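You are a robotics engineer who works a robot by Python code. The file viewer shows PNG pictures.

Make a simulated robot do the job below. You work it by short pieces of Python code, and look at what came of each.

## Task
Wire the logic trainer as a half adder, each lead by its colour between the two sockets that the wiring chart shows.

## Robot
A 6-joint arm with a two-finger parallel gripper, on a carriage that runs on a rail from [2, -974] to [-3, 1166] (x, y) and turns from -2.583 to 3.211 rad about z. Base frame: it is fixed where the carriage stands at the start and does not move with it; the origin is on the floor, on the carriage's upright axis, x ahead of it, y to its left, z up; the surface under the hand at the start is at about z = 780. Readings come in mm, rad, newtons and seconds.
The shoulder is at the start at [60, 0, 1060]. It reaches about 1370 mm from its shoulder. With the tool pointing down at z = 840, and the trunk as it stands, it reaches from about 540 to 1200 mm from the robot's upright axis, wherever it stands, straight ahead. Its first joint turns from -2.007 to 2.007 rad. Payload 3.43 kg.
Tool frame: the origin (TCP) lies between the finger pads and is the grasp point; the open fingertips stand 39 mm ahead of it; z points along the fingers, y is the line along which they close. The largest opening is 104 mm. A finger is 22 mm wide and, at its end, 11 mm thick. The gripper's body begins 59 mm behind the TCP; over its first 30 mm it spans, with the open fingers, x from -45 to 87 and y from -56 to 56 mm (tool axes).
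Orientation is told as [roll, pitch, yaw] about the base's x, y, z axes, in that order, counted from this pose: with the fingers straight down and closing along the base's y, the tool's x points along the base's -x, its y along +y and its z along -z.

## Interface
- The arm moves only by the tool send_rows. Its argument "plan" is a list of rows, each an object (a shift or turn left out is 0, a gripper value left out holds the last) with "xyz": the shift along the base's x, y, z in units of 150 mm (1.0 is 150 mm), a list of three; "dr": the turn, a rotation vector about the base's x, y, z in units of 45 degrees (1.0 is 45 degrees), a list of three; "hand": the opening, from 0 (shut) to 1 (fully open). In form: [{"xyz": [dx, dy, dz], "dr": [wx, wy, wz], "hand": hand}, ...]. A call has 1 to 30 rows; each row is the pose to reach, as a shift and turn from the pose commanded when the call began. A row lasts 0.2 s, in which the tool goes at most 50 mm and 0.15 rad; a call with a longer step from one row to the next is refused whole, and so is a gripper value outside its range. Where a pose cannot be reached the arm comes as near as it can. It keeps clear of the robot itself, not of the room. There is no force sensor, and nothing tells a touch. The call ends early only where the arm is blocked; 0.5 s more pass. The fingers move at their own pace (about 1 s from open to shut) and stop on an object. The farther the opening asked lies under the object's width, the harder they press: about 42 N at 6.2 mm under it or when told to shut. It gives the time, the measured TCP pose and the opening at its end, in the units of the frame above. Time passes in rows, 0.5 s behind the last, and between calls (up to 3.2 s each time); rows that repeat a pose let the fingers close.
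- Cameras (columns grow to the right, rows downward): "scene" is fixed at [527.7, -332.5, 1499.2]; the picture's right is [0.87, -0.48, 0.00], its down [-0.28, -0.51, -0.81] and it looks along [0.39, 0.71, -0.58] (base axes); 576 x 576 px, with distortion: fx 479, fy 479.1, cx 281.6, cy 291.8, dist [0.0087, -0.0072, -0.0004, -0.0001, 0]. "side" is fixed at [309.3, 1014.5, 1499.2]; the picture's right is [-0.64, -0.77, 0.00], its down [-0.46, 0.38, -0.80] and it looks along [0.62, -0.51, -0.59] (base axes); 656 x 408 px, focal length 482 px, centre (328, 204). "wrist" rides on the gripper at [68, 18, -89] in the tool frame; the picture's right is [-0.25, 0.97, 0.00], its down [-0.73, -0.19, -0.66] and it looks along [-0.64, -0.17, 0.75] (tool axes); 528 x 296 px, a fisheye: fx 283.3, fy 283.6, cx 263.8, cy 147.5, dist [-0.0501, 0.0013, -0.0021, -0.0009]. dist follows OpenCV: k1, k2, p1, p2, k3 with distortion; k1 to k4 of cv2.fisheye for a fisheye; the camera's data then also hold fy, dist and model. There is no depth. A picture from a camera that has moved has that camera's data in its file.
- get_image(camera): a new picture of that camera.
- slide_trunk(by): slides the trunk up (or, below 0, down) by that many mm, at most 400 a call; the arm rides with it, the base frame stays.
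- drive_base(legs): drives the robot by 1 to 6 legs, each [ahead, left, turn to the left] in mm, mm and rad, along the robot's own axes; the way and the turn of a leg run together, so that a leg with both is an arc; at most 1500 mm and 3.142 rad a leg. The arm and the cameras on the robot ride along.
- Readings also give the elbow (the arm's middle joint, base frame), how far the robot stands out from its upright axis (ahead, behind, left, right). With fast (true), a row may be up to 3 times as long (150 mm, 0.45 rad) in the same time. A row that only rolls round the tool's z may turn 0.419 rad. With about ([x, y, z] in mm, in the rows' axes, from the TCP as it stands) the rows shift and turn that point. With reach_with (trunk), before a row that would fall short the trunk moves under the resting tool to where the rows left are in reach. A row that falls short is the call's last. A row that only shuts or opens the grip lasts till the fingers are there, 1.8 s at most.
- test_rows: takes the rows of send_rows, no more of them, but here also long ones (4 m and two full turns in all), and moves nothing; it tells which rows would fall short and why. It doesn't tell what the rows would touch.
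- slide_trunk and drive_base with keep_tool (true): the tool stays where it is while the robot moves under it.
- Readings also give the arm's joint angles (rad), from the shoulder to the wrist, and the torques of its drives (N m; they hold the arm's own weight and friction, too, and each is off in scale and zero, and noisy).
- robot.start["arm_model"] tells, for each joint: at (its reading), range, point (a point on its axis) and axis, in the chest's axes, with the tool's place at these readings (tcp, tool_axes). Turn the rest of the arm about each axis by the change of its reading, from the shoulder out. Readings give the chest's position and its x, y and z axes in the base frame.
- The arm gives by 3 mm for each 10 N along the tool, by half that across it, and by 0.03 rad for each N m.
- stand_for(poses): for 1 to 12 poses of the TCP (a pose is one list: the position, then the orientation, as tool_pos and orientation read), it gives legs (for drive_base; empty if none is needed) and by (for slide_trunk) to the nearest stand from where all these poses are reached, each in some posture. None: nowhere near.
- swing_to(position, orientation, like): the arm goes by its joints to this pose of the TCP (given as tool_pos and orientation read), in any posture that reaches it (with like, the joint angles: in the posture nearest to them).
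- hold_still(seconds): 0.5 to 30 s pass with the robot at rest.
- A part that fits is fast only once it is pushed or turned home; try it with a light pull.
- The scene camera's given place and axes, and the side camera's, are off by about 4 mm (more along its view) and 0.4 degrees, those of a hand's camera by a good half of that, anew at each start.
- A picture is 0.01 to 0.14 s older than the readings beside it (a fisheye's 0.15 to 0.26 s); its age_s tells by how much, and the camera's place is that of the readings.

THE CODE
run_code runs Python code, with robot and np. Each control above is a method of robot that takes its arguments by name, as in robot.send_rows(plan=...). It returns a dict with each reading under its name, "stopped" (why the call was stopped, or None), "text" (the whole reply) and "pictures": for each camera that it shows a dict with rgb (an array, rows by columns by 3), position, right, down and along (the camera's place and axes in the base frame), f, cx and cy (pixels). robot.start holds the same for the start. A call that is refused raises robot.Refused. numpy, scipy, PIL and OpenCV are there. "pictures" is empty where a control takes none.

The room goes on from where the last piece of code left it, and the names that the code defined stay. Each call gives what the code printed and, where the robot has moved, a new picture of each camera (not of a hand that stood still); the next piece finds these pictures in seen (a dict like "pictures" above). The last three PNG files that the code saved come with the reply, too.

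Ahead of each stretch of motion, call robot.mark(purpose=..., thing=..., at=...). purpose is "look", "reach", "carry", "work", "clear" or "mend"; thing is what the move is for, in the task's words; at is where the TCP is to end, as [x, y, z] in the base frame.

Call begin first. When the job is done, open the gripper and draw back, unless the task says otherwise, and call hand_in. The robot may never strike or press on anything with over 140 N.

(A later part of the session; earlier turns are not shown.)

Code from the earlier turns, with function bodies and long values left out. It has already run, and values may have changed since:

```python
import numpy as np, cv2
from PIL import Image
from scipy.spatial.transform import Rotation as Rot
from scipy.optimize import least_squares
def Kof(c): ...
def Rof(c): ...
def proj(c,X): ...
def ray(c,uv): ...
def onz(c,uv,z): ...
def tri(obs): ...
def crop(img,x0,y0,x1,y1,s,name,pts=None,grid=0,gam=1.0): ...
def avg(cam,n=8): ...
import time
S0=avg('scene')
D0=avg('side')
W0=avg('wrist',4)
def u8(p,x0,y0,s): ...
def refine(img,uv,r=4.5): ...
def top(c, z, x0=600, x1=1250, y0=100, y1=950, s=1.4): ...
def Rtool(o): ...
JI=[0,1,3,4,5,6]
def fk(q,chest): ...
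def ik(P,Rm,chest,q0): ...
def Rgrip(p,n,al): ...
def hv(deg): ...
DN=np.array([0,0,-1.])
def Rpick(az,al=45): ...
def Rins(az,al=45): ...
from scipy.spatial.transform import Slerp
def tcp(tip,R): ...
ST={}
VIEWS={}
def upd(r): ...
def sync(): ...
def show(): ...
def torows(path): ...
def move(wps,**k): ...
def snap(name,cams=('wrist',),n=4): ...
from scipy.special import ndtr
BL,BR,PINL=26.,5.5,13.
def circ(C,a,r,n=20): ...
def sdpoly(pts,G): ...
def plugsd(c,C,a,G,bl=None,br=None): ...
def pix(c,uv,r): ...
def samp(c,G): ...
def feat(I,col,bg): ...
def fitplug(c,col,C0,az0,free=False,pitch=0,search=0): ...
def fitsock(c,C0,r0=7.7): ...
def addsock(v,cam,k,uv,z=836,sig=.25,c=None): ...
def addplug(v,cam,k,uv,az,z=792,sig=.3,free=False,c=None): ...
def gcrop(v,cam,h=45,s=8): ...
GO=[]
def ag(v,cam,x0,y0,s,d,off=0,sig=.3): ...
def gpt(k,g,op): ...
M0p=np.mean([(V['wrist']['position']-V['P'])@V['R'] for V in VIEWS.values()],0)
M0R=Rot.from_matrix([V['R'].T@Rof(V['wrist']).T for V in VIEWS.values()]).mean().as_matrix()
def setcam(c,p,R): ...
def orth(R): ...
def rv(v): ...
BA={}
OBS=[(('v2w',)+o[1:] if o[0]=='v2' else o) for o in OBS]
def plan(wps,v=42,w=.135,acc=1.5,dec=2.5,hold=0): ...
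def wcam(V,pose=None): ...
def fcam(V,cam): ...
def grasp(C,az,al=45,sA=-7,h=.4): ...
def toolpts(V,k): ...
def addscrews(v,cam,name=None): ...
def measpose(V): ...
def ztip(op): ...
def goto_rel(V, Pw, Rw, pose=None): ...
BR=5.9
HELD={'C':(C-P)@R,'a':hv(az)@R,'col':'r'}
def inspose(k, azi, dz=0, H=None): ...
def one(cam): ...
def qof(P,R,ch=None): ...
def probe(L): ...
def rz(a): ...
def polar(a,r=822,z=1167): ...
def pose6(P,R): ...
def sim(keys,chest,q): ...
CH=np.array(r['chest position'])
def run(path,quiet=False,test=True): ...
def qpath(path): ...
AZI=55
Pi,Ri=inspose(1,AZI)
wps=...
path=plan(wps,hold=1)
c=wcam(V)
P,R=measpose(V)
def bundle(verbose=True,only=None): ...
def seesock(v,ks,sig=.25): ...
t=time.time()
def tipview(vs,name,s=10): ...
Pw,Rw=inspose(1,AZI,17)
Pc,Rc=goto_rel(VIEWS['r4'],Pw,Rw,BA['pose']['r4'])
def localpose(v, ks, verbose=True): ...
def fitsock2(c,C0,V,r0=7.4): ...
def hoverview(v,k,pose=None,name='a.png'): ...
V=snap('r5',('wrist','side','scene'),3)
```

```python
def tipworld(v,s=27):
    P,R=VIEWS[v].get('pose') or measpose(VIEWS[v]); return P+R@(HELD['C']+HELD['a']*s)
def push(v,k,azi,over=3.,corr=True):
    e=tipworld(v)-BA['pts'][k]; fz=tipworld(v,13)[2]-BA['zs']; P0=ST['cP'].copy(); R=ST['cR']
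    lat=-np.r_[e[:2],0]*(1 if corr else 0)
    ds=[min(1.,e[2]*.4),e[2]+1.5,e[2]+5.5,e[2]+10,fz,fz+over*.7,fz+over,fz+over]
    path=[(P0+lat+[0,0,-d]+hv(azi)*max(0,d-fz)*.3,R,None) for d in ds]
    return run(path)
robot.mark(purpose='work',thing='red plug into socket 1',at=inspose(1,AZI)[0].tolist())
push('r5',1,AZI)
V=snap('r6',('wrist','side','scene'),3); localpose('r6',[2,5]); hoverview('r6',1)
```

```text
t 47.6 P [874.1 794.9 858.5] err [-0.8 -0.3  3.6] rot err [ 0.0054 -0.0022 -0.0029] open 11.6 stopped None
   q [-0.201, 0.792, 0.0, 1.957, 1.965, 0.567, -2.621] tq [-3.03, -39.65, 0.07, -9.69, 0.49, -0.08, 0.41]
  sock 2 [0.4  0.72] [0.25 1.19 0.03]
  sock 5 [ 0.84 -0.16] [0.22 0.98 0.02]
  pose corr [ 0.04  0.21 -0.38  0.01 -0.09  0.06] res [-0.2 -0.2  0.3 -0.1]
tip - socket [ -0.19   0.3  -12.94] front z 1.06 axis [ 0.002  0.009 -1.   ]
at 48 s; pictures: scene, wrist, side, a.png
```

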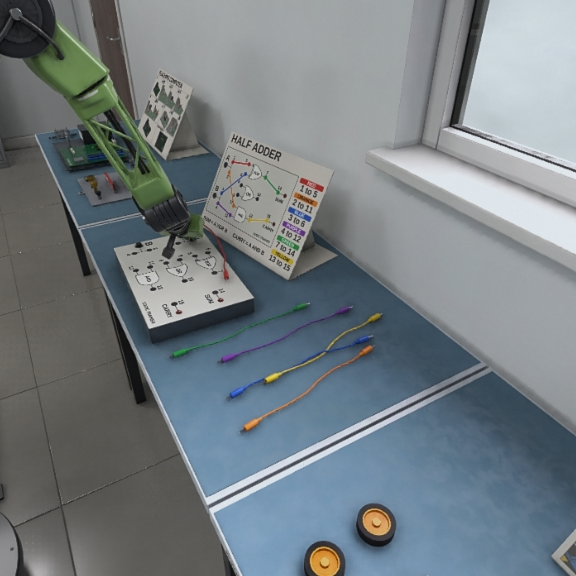

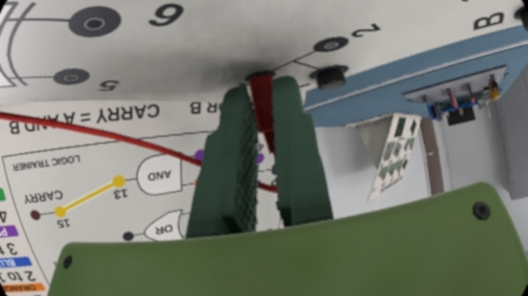

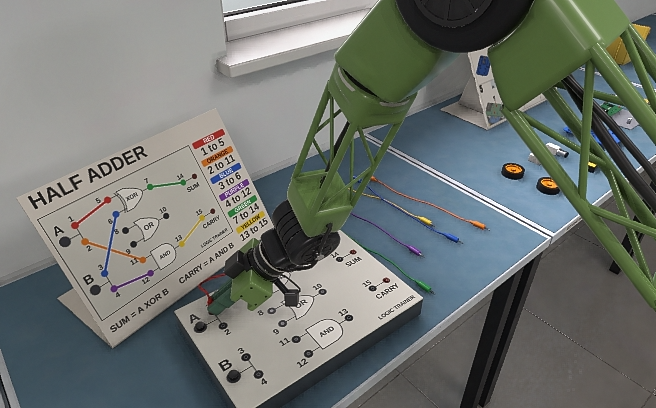

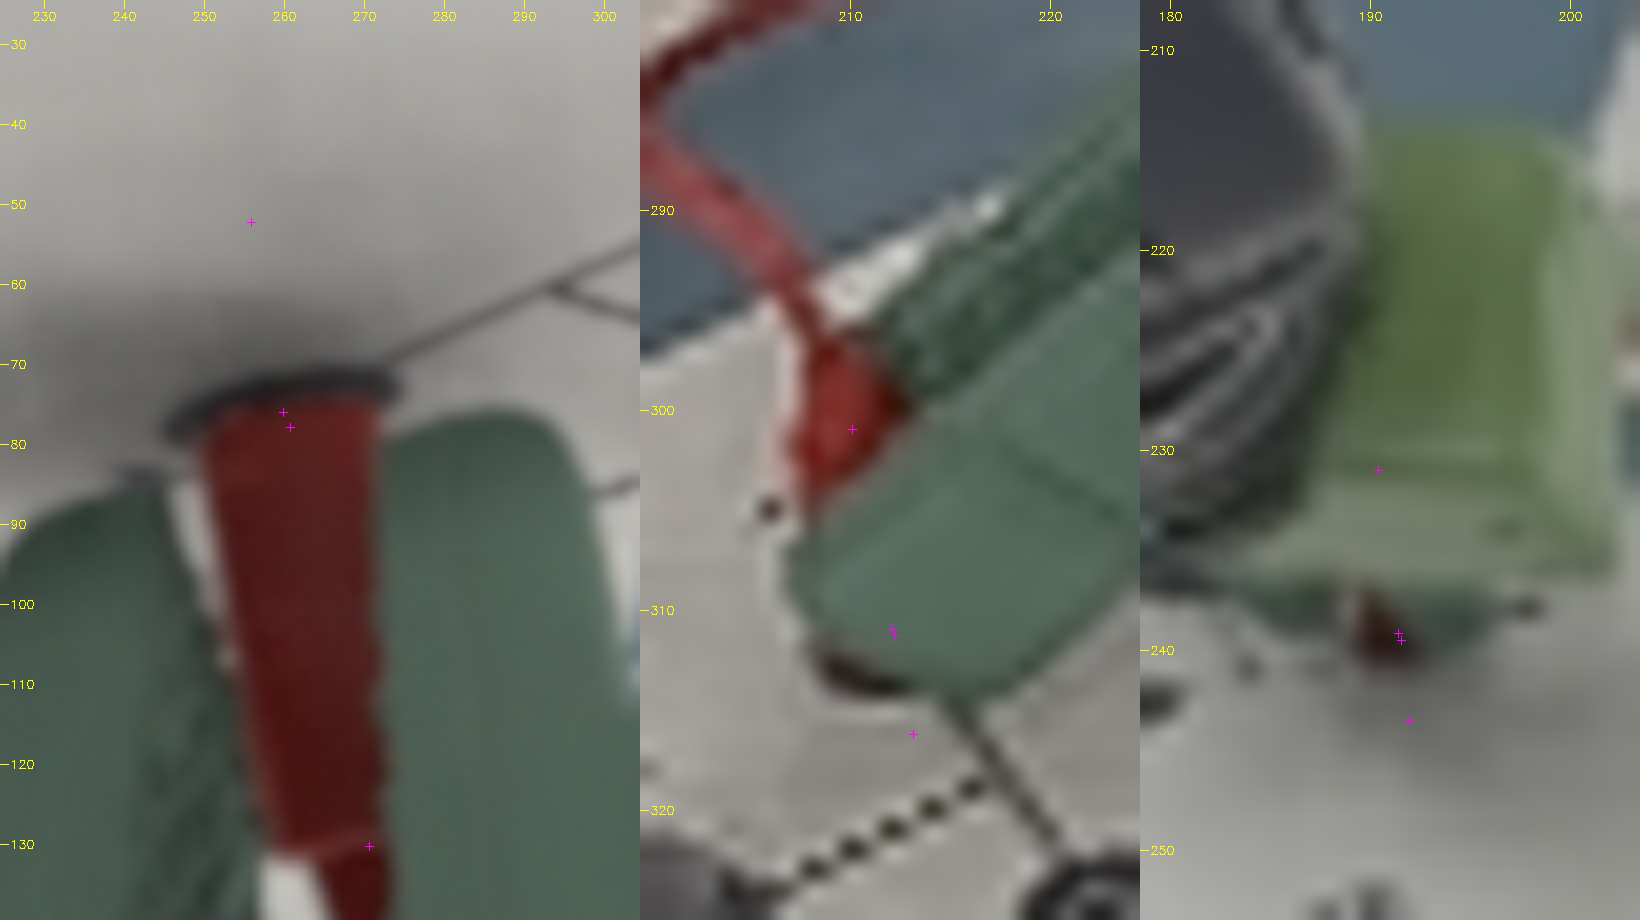

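```python
Pc=ST['cP']+[0,0,-3.5]+hv(AZI)*1.0
run([((ST['cP']+Pc)/2,ST['cR'],None),(Pc,ST['cR'],None),(Pc,ST['cR'],None)])
V=snap('r7',('wrist',),3); localpose('r7',[2,5]); hoverview('r7',1)
Image.fromarray(np.vstack([crop(VIEWS[v]['wrist']['rgb'],230,60,300,92,14,None,grid=10,gam=.6) for v in('r6','r7')])).save('a.png')
```

```text
t 48.3 P [875.1 793.8 857.4] err [-0.4 -2.3  6. ] rot err [ 0.0086 -0.001  -0.0011] open 11.6 stopped None
   q [-0.201, 0.796, 0.0, 1.955, 1.963, 0.571, -2.621] tq [-1.89, -35.32, 0.06, -8.77, 0.7, -1.05, 0.23]
  sock 2 [1.09 0.92] [0.21 1.08 0.03]
  sock 5 [ 1.19 -0.13] [0.2  0.96 0.02]
  pose corr [-0.56  0.15 -0.38 -0.37 -0.28  0.25] res [-0.1 -0.6  0.3  0.4]
tip - socket [ -0.11   0.36 -14.05] front z -0.05 axis [ 0.001  0.011 -1.   ]
at 48 s; pictures: scene, wrist, side, a.png
```

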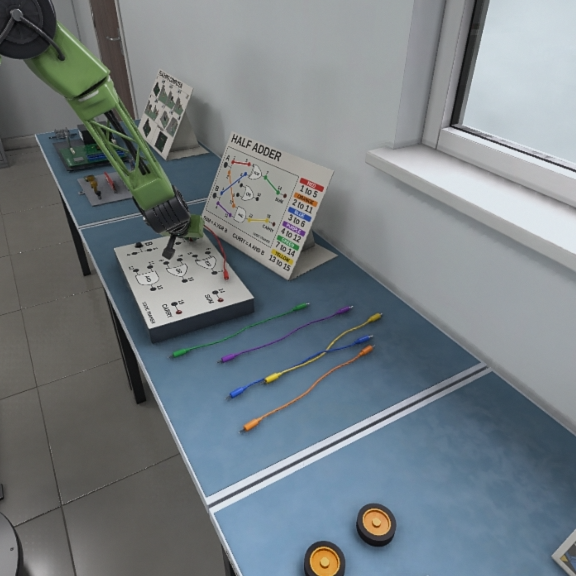

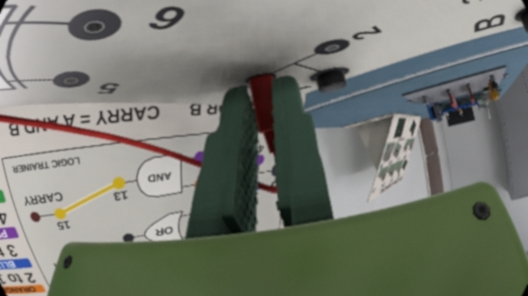

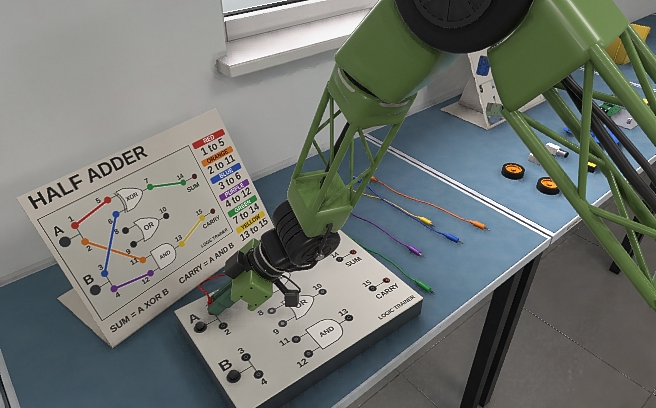

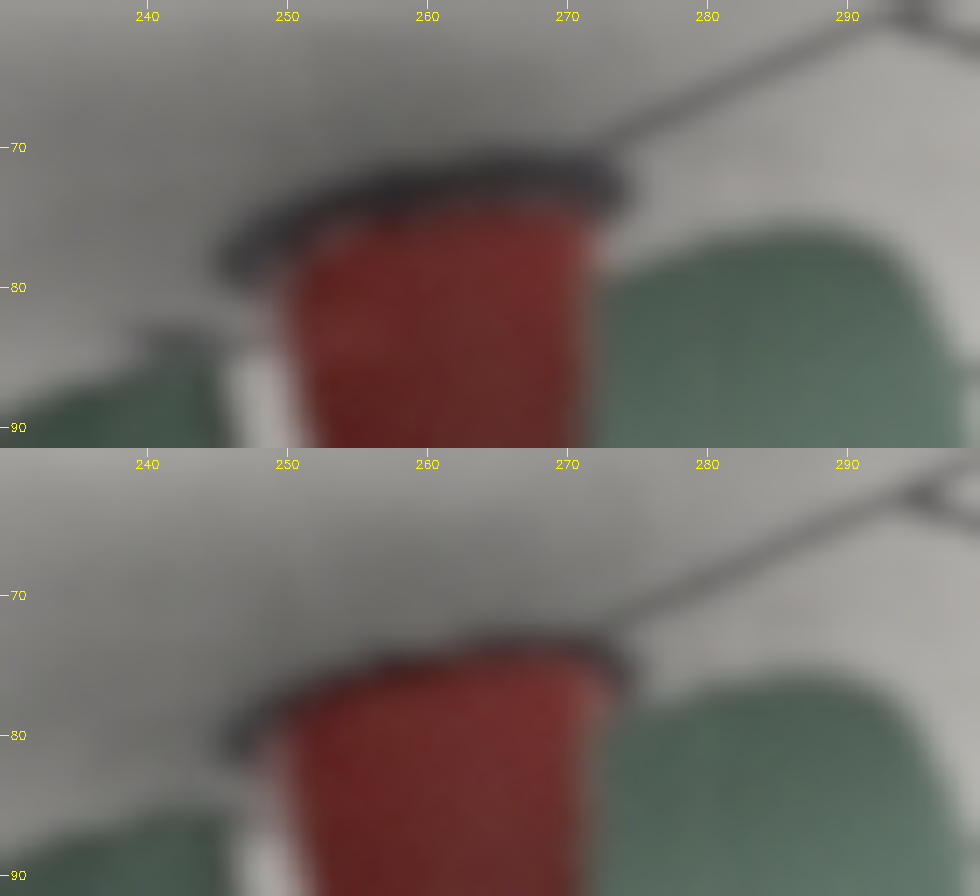

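```python
def pull(azi,over,up=1.3):
    P0=ST['cP'].copy(); R=ST['cR']; N=P0+[0,0,over]-hv(azi)*over*.3
    return run([((P0+N)/2,R,None),(N,R,None),(N+[0,0,up],R,None),(N+[0,0,up],R,None)])
pull(AZI,6.3)
V=snap('r8',('wrist','scene'),3); localpose('r8',[2,5]); hoverview('r8',1)
def flush(vs,name='a.png'): Image.fromarray(np.vstack([crop(VIEWS[v]['wrist']['rgb'],230,55,300,92,12,None,grid=10,gam=.6) for v in vs])).save(name)
flush(['r7','r8'])
c=fcam(V,'scene'); C,az,inf=fitplug(c,'r',onz(c,(225,277),BA['zs']+BR)[0],-115); print(C,az,inf)
crop(c['rgb'],190,215,260,300,12,'b.png',pts=proj(c,[C+hv(az)*s for s in(27,13,-13)]),grid=10)
```

```text
t 49.2 P [875.2 794.1 857.7] err [ 0.8 -0.4 -1.3] rot err [-0.0004  0.0036 -0.0025] open 11.6 stopped None
   q [-0.202, 0.792, 0.0, 1.955, 1.955, 0.56, -2.611] tq [-2.84, -48.13, 0.36, -15.24, 1.1, 2.62, 0.09]
  sock 2 [1.82 1.73] [0.35 1.19 0.03]
  sock 5 [ 3.07 -0.29] [0.35 1.03 0.02]
  pose corr [-0.76  0.45 -0.92  0.22 -0.05  0.02] res [-0.3 -0.5  0.5 -0.5]
tip - socket [ -0.2    0.23 -14.15] front z -0.15 axis [-0.003  0.003 -1.   ]
[892.99944844 594.19268217 834.83999226] -107.97649655826723 [ 1.03308839 -1.15989848  0.          0.02589536]
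at 49 s; pictures: scene, wrist, side, a.png, b.png
```

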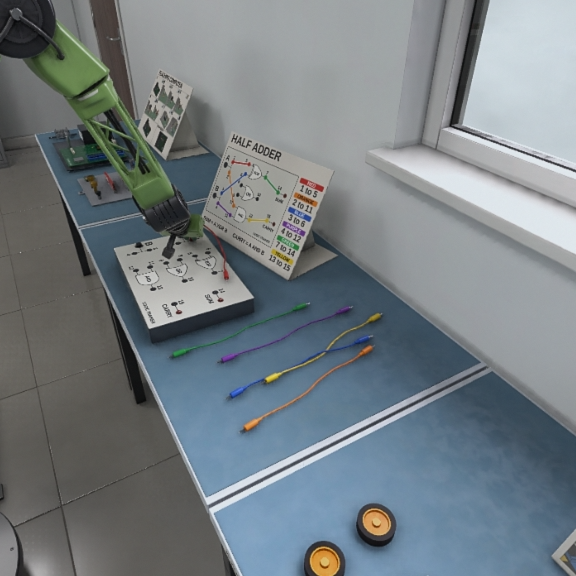

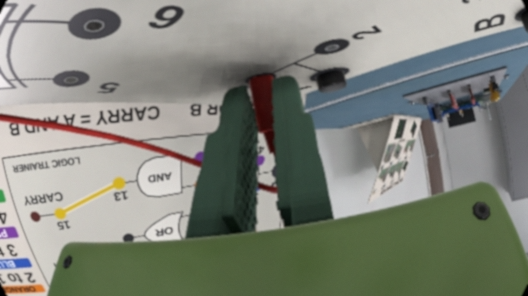

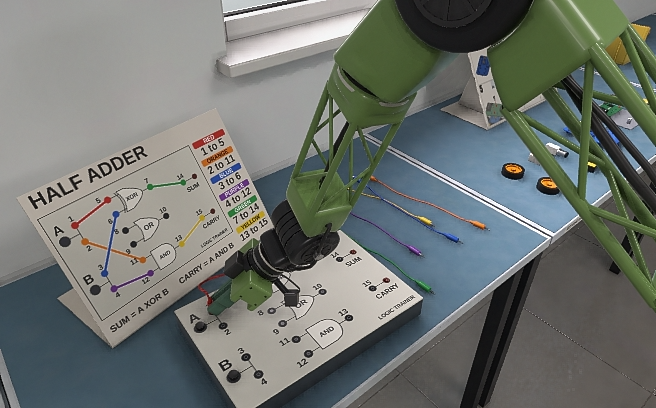

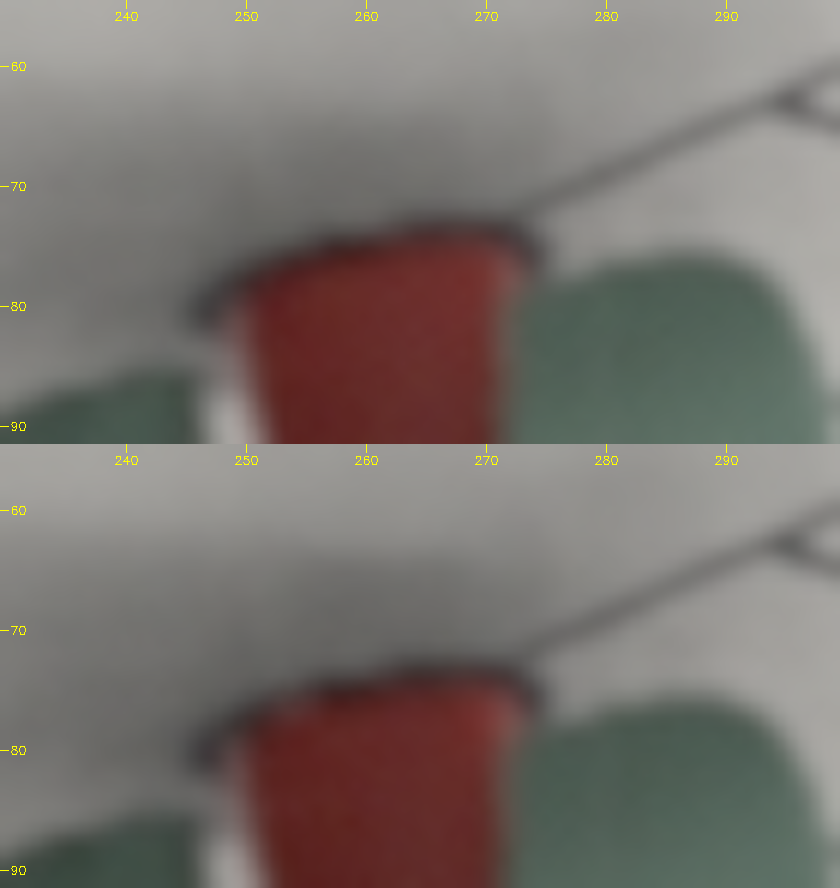

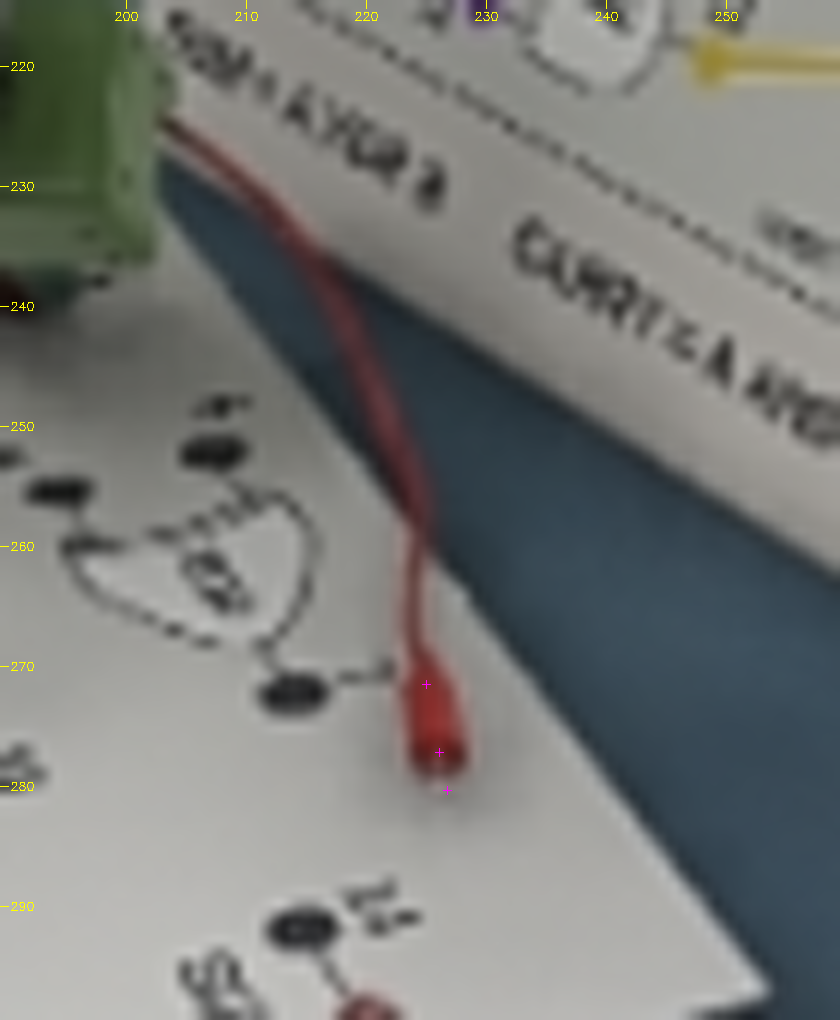

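```python
def release(thing,op=21,back=55,up=22):
    R=ST['cR']; P0=ST['cP'].copy(); P1=P0-R[:,2]*back+[0,0,up]
    robot.mark(purpose='clear',thing=thing,at=P1.tolist())
    run([(P0,R,op/104)]+plan([(P0-R[:,2]*22+[0,0,4],R,op/104,16),(P1,R,op/104,30)],acc=1,dec=1))
    HELD.clear()
def locate(cam,col,C,az,z,V=None):
    c=fcam({cam:avg(cam,2)},cam) if V is None else fcam(V,cam)
    C,az,inf=fitplug(c,col,np.r_[C[:2],z],az); print(cam,np.round(C,1),round(az,1),np.round(inf,2)); return C,az,c
release('red plug in socket 1')
ZT=BA['zs']+BR
C,az,c=locate('scene','r',C,az,ZT)
Pg,Rg=grasp(C,az)
robot.mark(purpose='reach',thing='red lead, second plug',at=Pg.tolist())
Rm=Slerp([0,1],Rot.from_matrix([ST['cR'],Rg]))(.5).as_matrix()
path=plan([((865,680,965),Rm,None),(Pg+[0,0,35],Rg,20/104)],hold=1); qpath(path); run(path)
V=snap('r9',('wrist','side','scene'),3)
def pickview(v,col,C,az,name='a.png',pose=None):
    V=VIEWS[v]; c=wcam(V,pose or V.get('pose')); C,az,inf=fitplug(c,col,C,az,True); print('plug',np.round(C,2),round(az,2),np.round(inf,2))
    pts=[C+hv(az)*s for s in(27,13,-13)]; ims=[crop(c['rgb'],205,40,325,190,6,None,pts=proj(c,pts),grid=10,gam=.8)]
    for cam in('side','scene'):
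        if cam in V:
            d=fcam(V,cam); u=proj(d,C)[0].astype(int); ims.append(crop(d['rgb'],u[0]-18,u[1]-40,u[0]+18,u[1]+20,15,None,pts=proj(d,pts),grid=10,gam=.8))
    Image.fromarray(np.hstack(ims)).save(name); return C,az
C,az=pickview('r9','r',C,az)
crop(V['side']['rgb'],170,180,430,400,5,'b.png')
```

```text
t 50.9 P [853.6 762.6 919.7] err [ 1.4  0.2 -0. ] rot err [-0.0021  0.0047 -0.0015] open 21.4 stopped None
   q [-0.164, 0.691, 0.0, 2.002, 1.827, 0.555, -2.503] tq [-1.75, -42.49, -0.3, -13.02, 0.78, 1.29, 0.29]
scene [892.9 593.9 834.8] -108.1 [ 1.04 -1.14  0.    0.03]
rows 15 max dq [0.01 0.05 0.05 0.42 0.11 0.39] min [-0.25  0.63  1.5  -0.67  0.41 -2.5 ] max [-0.16  0.91  2.    1.83  1.29 -0.62]
t 54.6 P [898.3 608.2 887.2] err [ 0.6 -0.4 -0.6] rot err [-0.0013  0.0012  0.0013] open 20.0 stopped None
   q [-0.258, 0.913, 0.0, 1.496, -0.668, 1.3, -0.625] tq [-1.16, -49.88, 0.11, -15.64, -0.05, 1.12, 0.29]
plug [892.22 589.7  834.84] -109.54 [ 1.27 -0.16 -0.42  0.1 ]
at 55 s; pictures: scene, wrist, side, a.png, b.png
```

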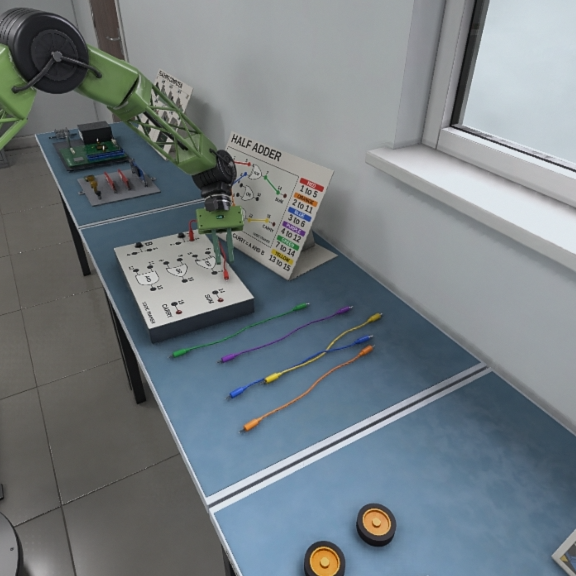

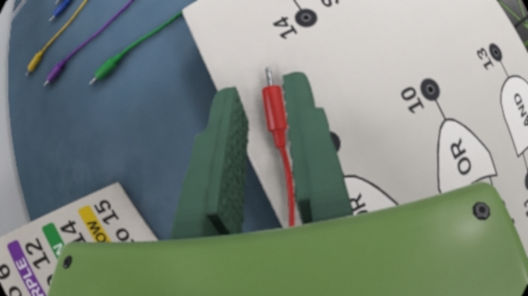

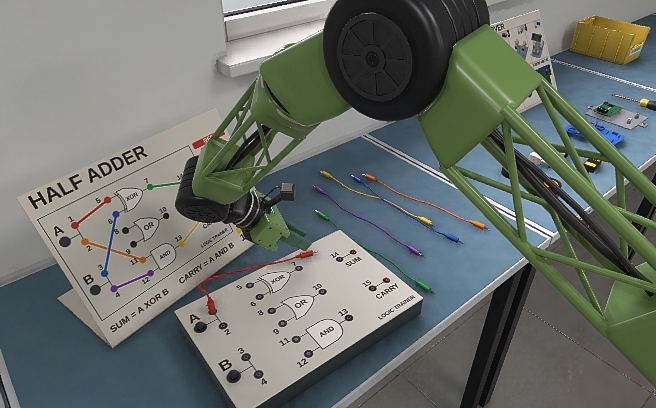

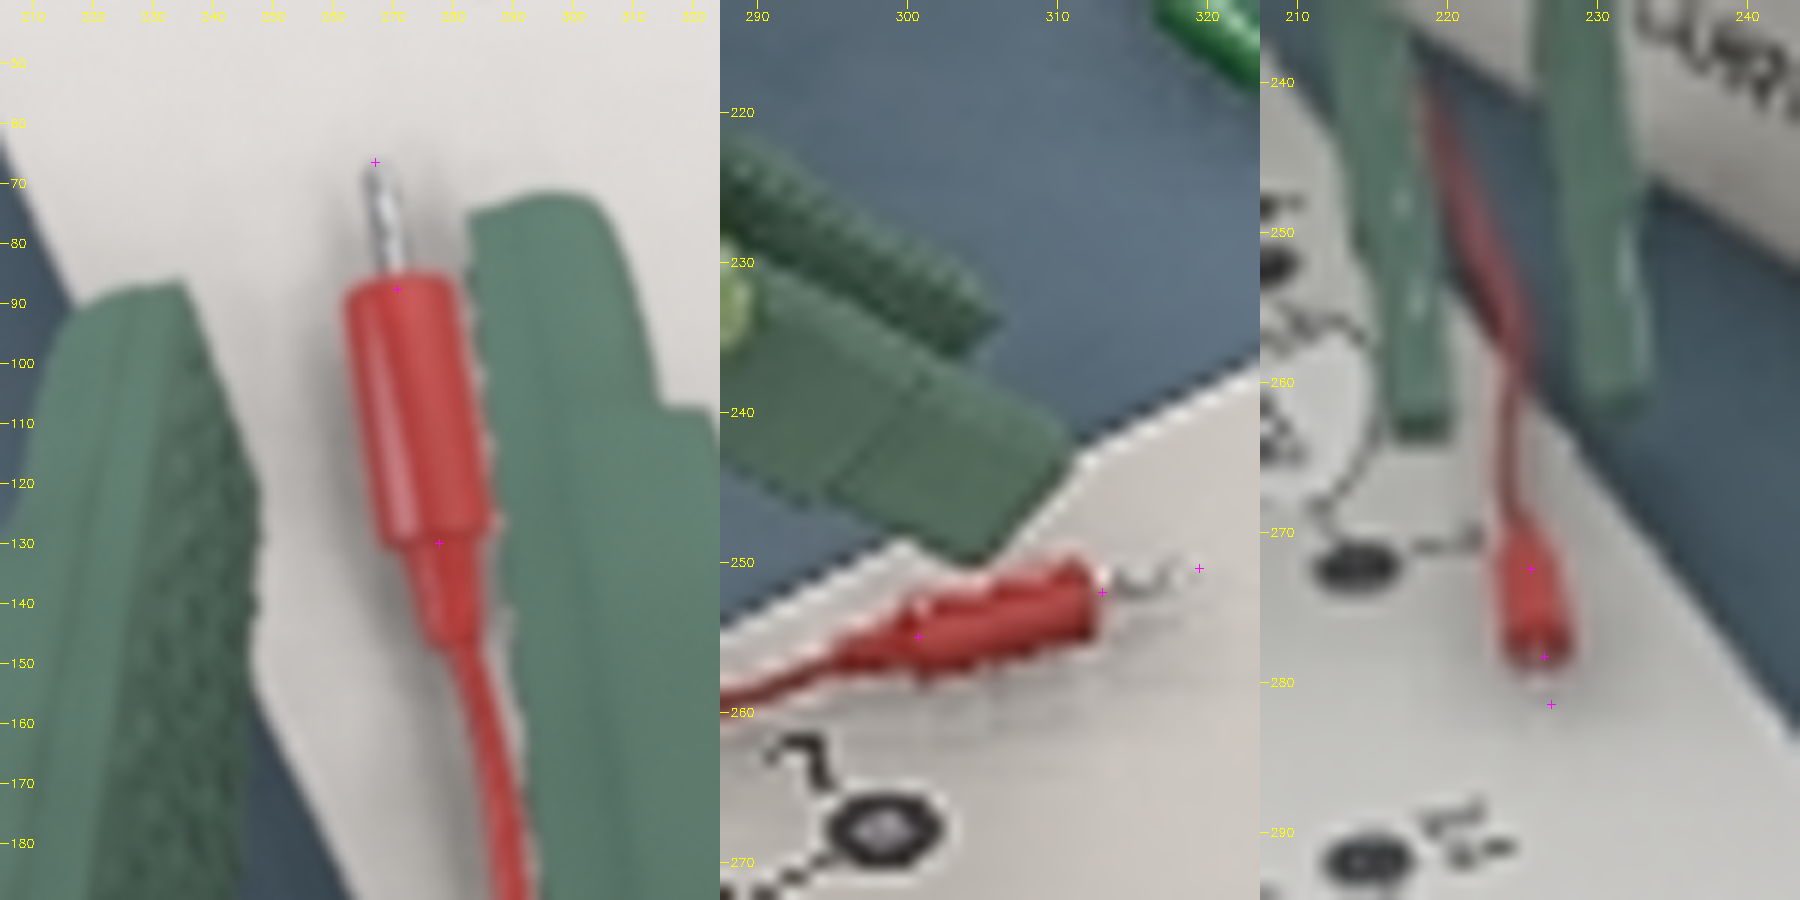

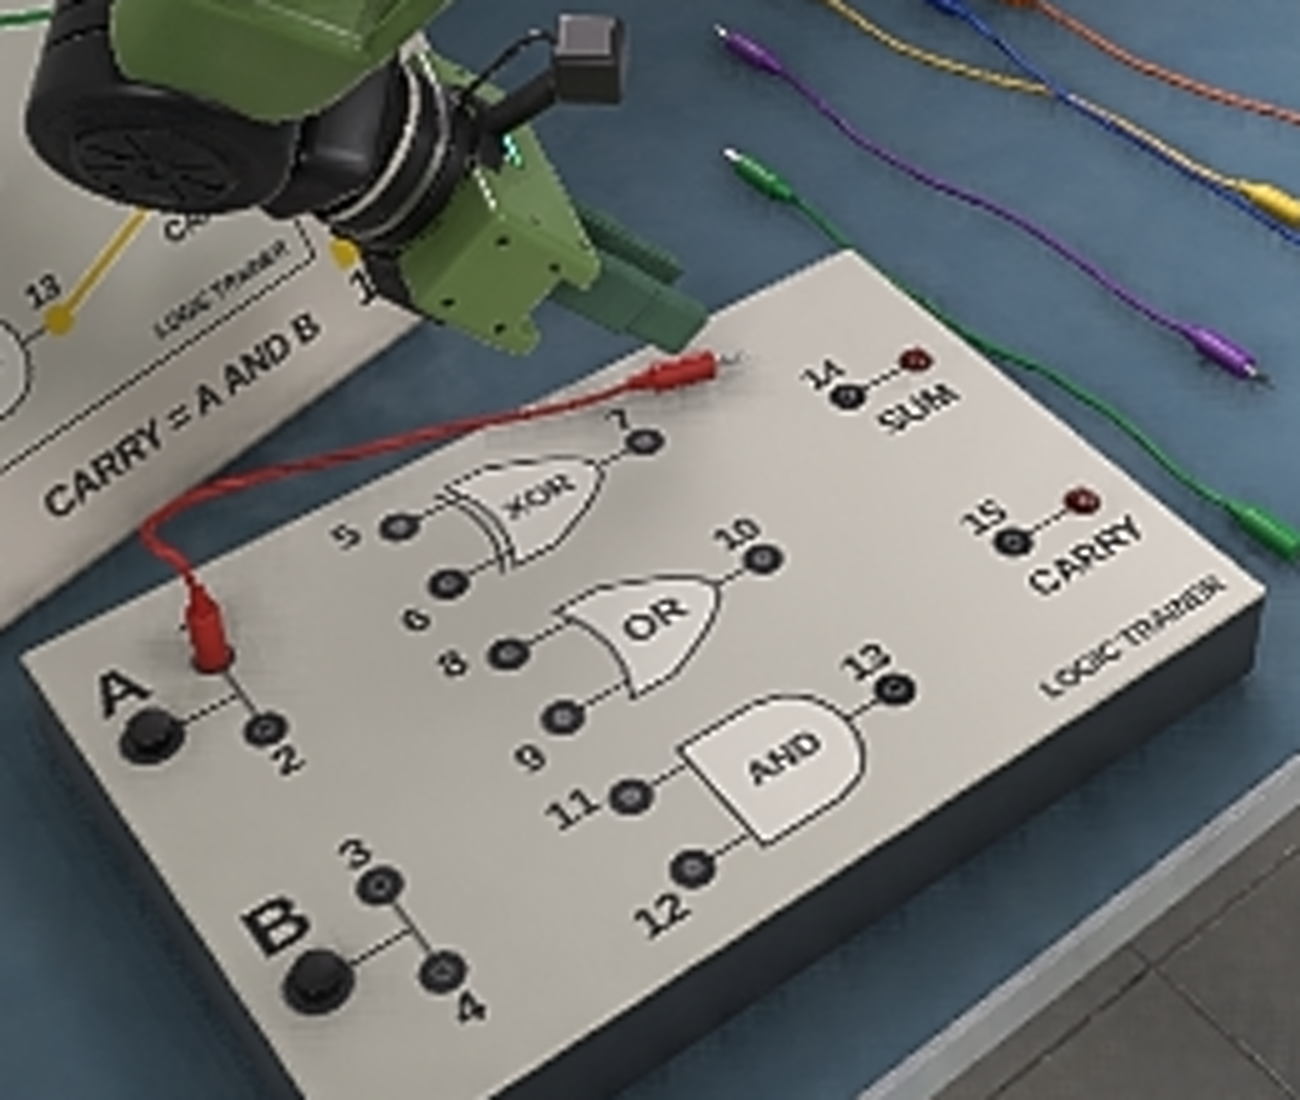

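```python
def fingersd(c,P,R,op,G):
    out=[]
    for s in(1,-1):
        pts=[P+R@[x,s*y,z] for x in(-10.8,10.8) for y,z in((op/2,ztip(op)),(op/2+11.5,ztip(op)),(op/2,-55),(op/2+19,-55),(op/2+17,ztip(op)-24))]
        out.append(sdpoly(proj(c,pts),G))
    return np.minimum(*out)
def axis(az,pit): return hv(az)*np.cos(np.radians(pit))+np.array([0,0,np.sin(np.radians(pit))])
def fit3d(V,col,C0,az0,cams=('wrist','side','scene'),pit0=0,fixz=False):
    P,R=V.get('pose') or measpose(V); cs=[wcam(V,(P,R)) if k=='wrist' else fcam(V,k) for k in cams]; C0=np.array(C0,float)
    for it in range(2):
        a=axis(az0,pit0); D=[]
        for c,k in zip(cs,cams):
            e=proj(c,[C0+a*15,C0-a*21]); G=pix(c,e,22); sd=plugsd(c,C0,a,G); fm=fingersd(c,P,R,V['open'],G)>1.5; I=samp(c,G)
            bg=np.median(I[(sd>3)&(sd<9)&fm],0); m=(sd<3.5)&((G-e[1])@(e[0]-e[1])>0)&fm
            D.append((c,G[m],feat(I[m],col,bg),1. if k=='wrist' else 1.))
        def res(p):
            r=[]
            for i,(c,G,F,w) in enumerate(D):
                M=ndtr(-plugsd(c,C0+p[:3],axis(az0+p[3],pit0+p[4]),G,BL+p[6+2*i]*2,BR+p[6+2*i])/p[5+2*i])
                A=np.c_[M,np.ones(len(M))]; co=np.linalg.lstsq(A,F,rcond=None)[0]; r.append((A@co-F)*w)
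            return np.concatenate(r+[p[6::2]*.02,p[[2,4]]*(100 if fixz else 0.001)])
        s=least_squares(res,[0,0,0,0,0]+[1.1,0]*len(D),loss='soft_l1',f_scale=.1,bounds=([-15,-15,-15,-30,-30]+[.4,-2]*len(D),[15,15,15,30,30]+[3,2]*len(D)),max_nfev=25)
        C0=C0+s.x[:3]; az0+=s.x[3]; pit0+=s.x[4]
    print('fit3d',cams,np.round(C0,2),'az %.1f pitch %.1f'%(az0,pit0),np.round(s.x[5:],2)); return C0,az0,pit0
localpose('r9',[10,14,13]); V=VIEWS['r9']
fit3d(V,'r',C,az); fit3d(V,'r',C,az,('wrist','side')); fit3d(V,'r',C,az,('wrist','scene')); fit3d(V,'r',C,az,('wrist',),fixz=True); print(ZT)
```

```text
sock 10 [-0.47 -1.76] [0.03 1.01 0.03]
  sock 14 [ 0.06 -1.95] [-0.01  1.05  0.03]
  sock 13 [-0.61 -1.83] [-0.17  0.95  0.03]
  pose corr [ 0.15  1.66 -0.25  0.15 -0.37 -0.72] res [-0.5  0.4  1.  -0.1 -0.1  0.2]
fit3d ('wrist', 'side', 'scene') [892.33 591.71 834.87] az -109.3 pitch -1.1 [ 1.24 -0.12  0.61 -0.52  1.26 -1.92]
fit3d ('wrist', 'side') [892.36 591.55 834.57] az -109.2 pitch -1.8 [ 1.23 -0.15  0.62 -0.61]
fit3d ('wrist', 'scene') [892.29 592.16 837.23] az -108.2 pitch -9.8 [ 1.28 -0.25  0.95 -0.95]
fit3d ('wrist',) [892.33 591.67 834.84] az -109.5 pitch -0.0 [ 1.23 -0.12]
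834.8399922643711
at 55 s; pictures: none, as the robot has not moved
```

```python
def commit(v,sig=.25):
    for k,u in VIEWS[v]['socks'].items(): OBS.append((v,'wrist',k,u,sig))
for v in('r5','r7','r9'): commit(v)
addscrews('r9','side'); addscrews('r9','scene'); addscrews('r5','side')
bundle(only=['r4','r5','r7','r9']); ZT=BA['zs']+BR
V=VIEWS['r9']; V['pose']=BA['pose']['r9']
C,az,pit=fit3d(V,'r',np.r_[C[:2],ZT],az,('wrist',),fixz=True)
def take(v,col,C,az,name,pit=0):
    V=VIEWS[v]; pose=V.get('pose') or measpose(V)
    Pg,Rg=grasp(C,az); Pc,Rc=goto_rel(V,Pg,Rg,pose); P0=ST['cP']; print('shift',np.round(Pc-P0,1))
    d=P0[2]-Pc[2]
    run(plan([(Pc+[0,0,min(14,d*.5)],Rc,None,14),(Pc,Rc,None,9)],acc=1,dec=2)+[(Pc,Rc,0.)]*2)
    V2=snap(name,('wrist','side'),3); P,R=measpose(V2)
    # height and tilt come from the surface the plug lay on, the place along its axis from the picture
    HELD.clear(); HELD.update({'C':(C-Pg)@Rg,'a':axis(az,pit)@R,'col':col,'n':DN@R})
    dz=P[2]+(pose[0][2]-measpose(V)[0][2])*.5-Pg[2]; HELD['C']=HELD['C']+HELD['n']*dz; HELD['C'][1]=0; HELD['a'][1]=0; HELD['a']/=np.linalg.norm(HELD['a'])
    print('dz',round(dz,2),HELD)
def inhand(v,update=True):
    # slide the held plug's model along its axis and sideways to fit the wrist picture
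    V=VIEWS[v]; c=setcam(V['wrist'],BA['Mp'],BA['MR']); C0,a=HELD['C'],HELD['a']
    e=proj(c,[C0+a*15,C0-a*15]); G=pix(c,e,22); sd=plugsd(c,C0,a,G); I=samp(c,G); fm=fingersd(c,np.zeros(3),np.eye(3),V['open'],G)>1.
    t=((G-e[1])@(e[0]-e[1]))/((e[0]-e[1])**2).sum(); pin=sdpoly(proj(c,np.vstack([circ(C0+a*28,a,1.7),circ(C0+a*14.5,a,1.7)])),G)>1
    m=(sd<4)&fm&(t>.72)&pin; bg=np.median(I[(sd>3)&(sd<8)&fm&(t>.8)&pin],0); G=G[m]; F=feat(I[m],HELD['col'],bg)
    def res(p):
        M=ndtr(-plugsd(c,C0+a*p[0]+[0,p[1],0],a,G)/p[2]); A=np.c_[M,np.ones(len(M))]; return np.r_[A@np.linalg.lstsq(A,F,rcond=None)[0]-F,p[1]*.3]
    s=least_squares(res,[0,0,1.2],loss='soft_l1',f_scale=.1,bounds=([-6,-2,.6],[6,2,2.5])); print(v,'in hand: along %.2f side %.2f'%tuple(s.x[:2]),round(s.x[2],2))
    if update: HELD['C']=C0+a*s.x[0]
    return s.x
take('r9','r',C,az,'r10'); inhand('r10'); tipview(['r2','r10'],'a.png',9)
```

```text
r9 side [('S++l', [-0.44, 0.42]), ('S++h', [-0.59, 0.5]), ('S-+l', [-0.73, 0.49]), ('S-+h', [-0.78, 0.3])]
r9 scene [('F+h', [0.12, -0.09]), ('F-h', [0.01, -0.13])]
r5 side [('S++l', [0.6, 0.53]), ('S++h', [0.71, 0.61]), ('S-+l', [0.55, 0.54])]
r4 wrist rms 0.04 ; r5 wrist rms 0.06 ; r7 wrist rms 0.09 ; r9 wrist rms 0.05 ; r4 side rms 0.05 ; r9 side rms 0.11 ; r9 scene rms 0.15 ; r5 side rms 0.06 ; 
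mount [-0.5, -1.0, -0.9, -1.8, -1.1, 0.1] sd [0.3, 0.2, 0.4, 1.2, 1.6, 1.2]
poses {'r4': [0.5, -0.4, 0.3, 0.1, -0.3, -0.1], 'r5': [-0.8, -0.3, -0.3, 0.3, 0.3, 0.0], 'r7': [-0.0, 0.0, -0.0, -0.5, -0.3, 0.3], 'r9': [0.2, 0.7, -0.1, 0.5, -0.1, -0.8]}
g [10.6, 0.9, 38.8, 26.5]
zs 829.7 zp 786.2 [0.36 0.51]
{1: [884.8, 808.8], 10: [797.0, 627.2], 11: [741.3, 729.7], 12: [705.2, 731.3], 13: [719.0, 630.5], 14: [843.7, 545.1], 15: [743.8, 549.2], 2: [844.8, 810.5], 3: [764.8, 813.8], 4: [725.0, 815.6], 5: [897.0, 723.3], 6: [861.2, 724.6], 7: [874.9, 624.1], 8: [819.3, 726.4], 9: [783.3, 727.9]}
fit3d ('wrist',) [892.48 591.06 835.58] az -109.5 pitch -0.0 [ 1.21 -0.2 ]
shift [ -0.9  -3.2 -33.2]
t 56.6 P [896.  604.8 854.6] err [-0.9 -0.6  0. ] rot err [-0.0032  0.0011  0.0035] open 11.6 stopped None
   q [-0.253, 0.946, 0.0, 1.504, -0.663, 1.271, -0.59] tq [-1.08, -51.12, 0.01, -16.24, 0.03, 1.26, 0.31]
dz 0.85 {'C': array([-2.36015386,  0.        , 24.25904082]), 'a': array([0.70674929, 0.        , 0.70746409]), 'col': 'r', 'n': array([-0.70746537,  0.00100855,  0.70674729])}
r10 in hand: along -1.57 side 0.09 1.13
at 57 s; pictures: scene, wrist, side, a.png
```

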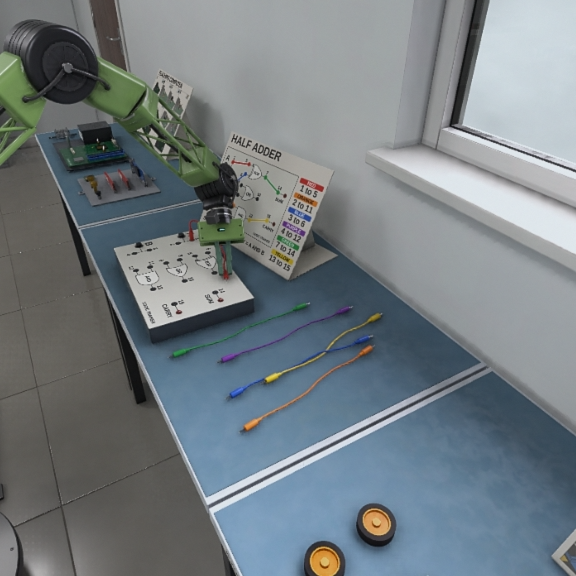

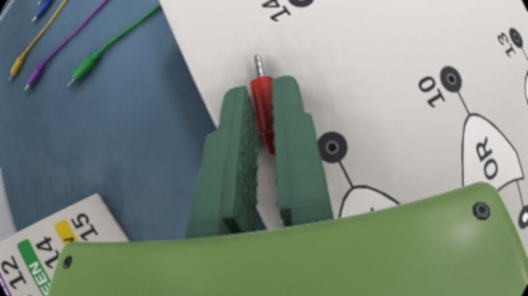

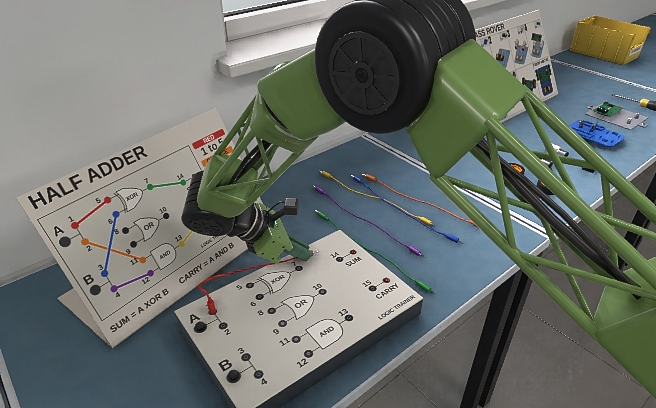

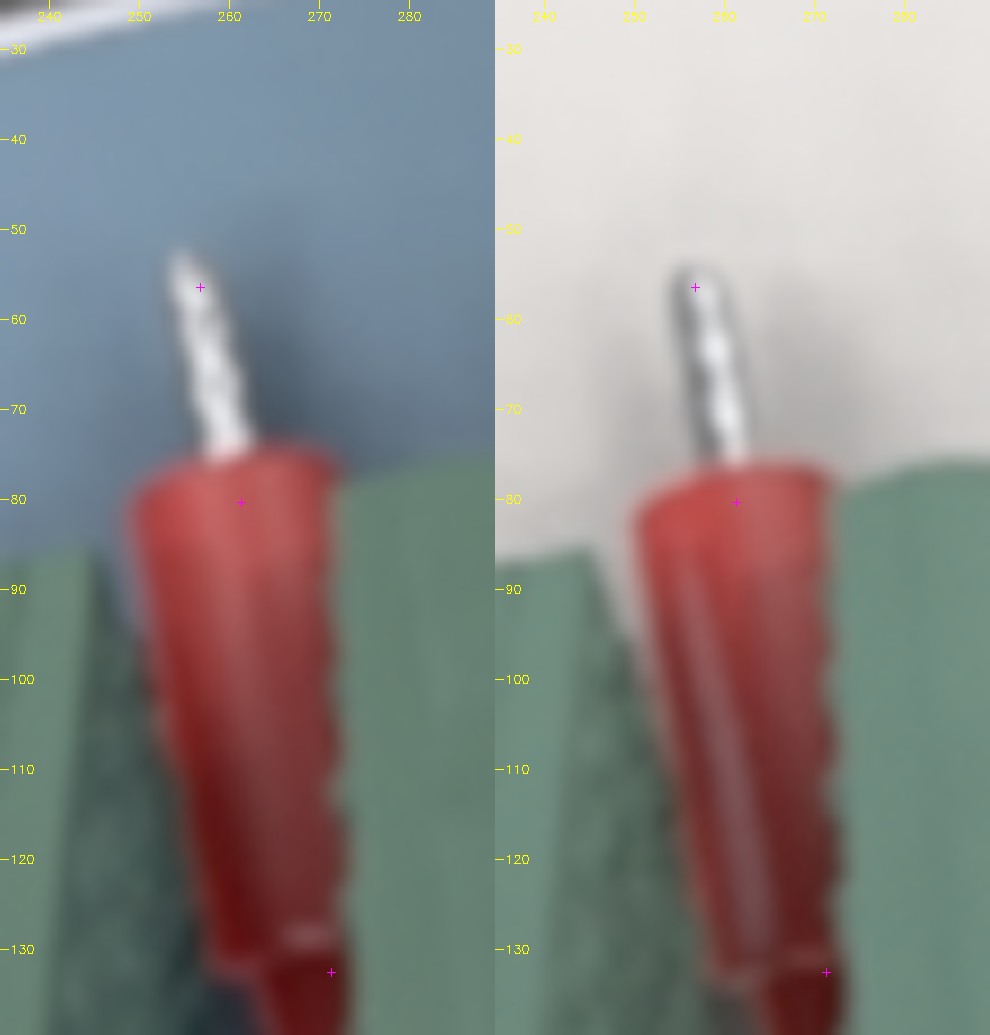

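```python
HELD['C']=HELD['C']+HELD['a']*.5
AZI=70; Pi,Ri=inspose(5,AZI)
robot.mark(purpose='carry',thing='red lead, second plug to socket 5',at=Pi.tolist())
sl=Slerp([0,1],Rot.from_matrix([ST['cR'],Ri])); S=lambda t: sl(t).as_matrix()
path=plan([(ST['cP']+[0,4,30],S(.08),None,20),((897,650,925),S(.55),None),(Pi-8*hv(AZI)+[0,0,42],Ri,None),(Pi+[0,0,19],Ri,None,16)],hold=1); qpath(path); run(path)
V=snap('r11',('wrist','side','scene'),3); inhand('r11',False); localpose('r11',[5,6,2]); hoverview('r11',5)
crop(V['side']['rgb'],170,180,430,400,4,'b.png')
```

```text
rows 17 max dq [0.02 0.04 0.04 0.27 0.09 0.26] min [-0.25  0.72  1.5  -0.66  0.59 -2.43] max [-0.04  0.95  1.87  1.44  1.27 -0.59]
t 60.3 P [891.8 705.  878. ] err [ 1.2 -0.6  1.9] rot err [-0.0022  0.0023 -0.0023] open 11.6 stopped None
   q [-0.056, 0.798, 0.0, 1.859, 1.435, 0.716, -2.424] tq [-1.46, -44.71, -0.13, -14.32, 0.76, 1.22, 0.36]
r11 in hand: along -0.90 side 0.30 1.05
  sock 5 [1.04 0.15] [0.09 1.07 0.03]
  sock 6 [0.53 0.46] [0.11 1.06 0.04]
  sock 2 [0.55 1.55] [-0.07  1.05  0.02]
  pose corr [-0.53  0.59 -0.44 -0.28 -0.17  0.09] res [ 1.  -0.1 -1.1 -0.1 -0.4 -0.5]
tip - socket [0.48 0.1  5.48] front z 19.48 axis [-0.003 -0.002 -1.   ]
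at 60 s; pictures: scene, wrist, side, a.png, b.png
```

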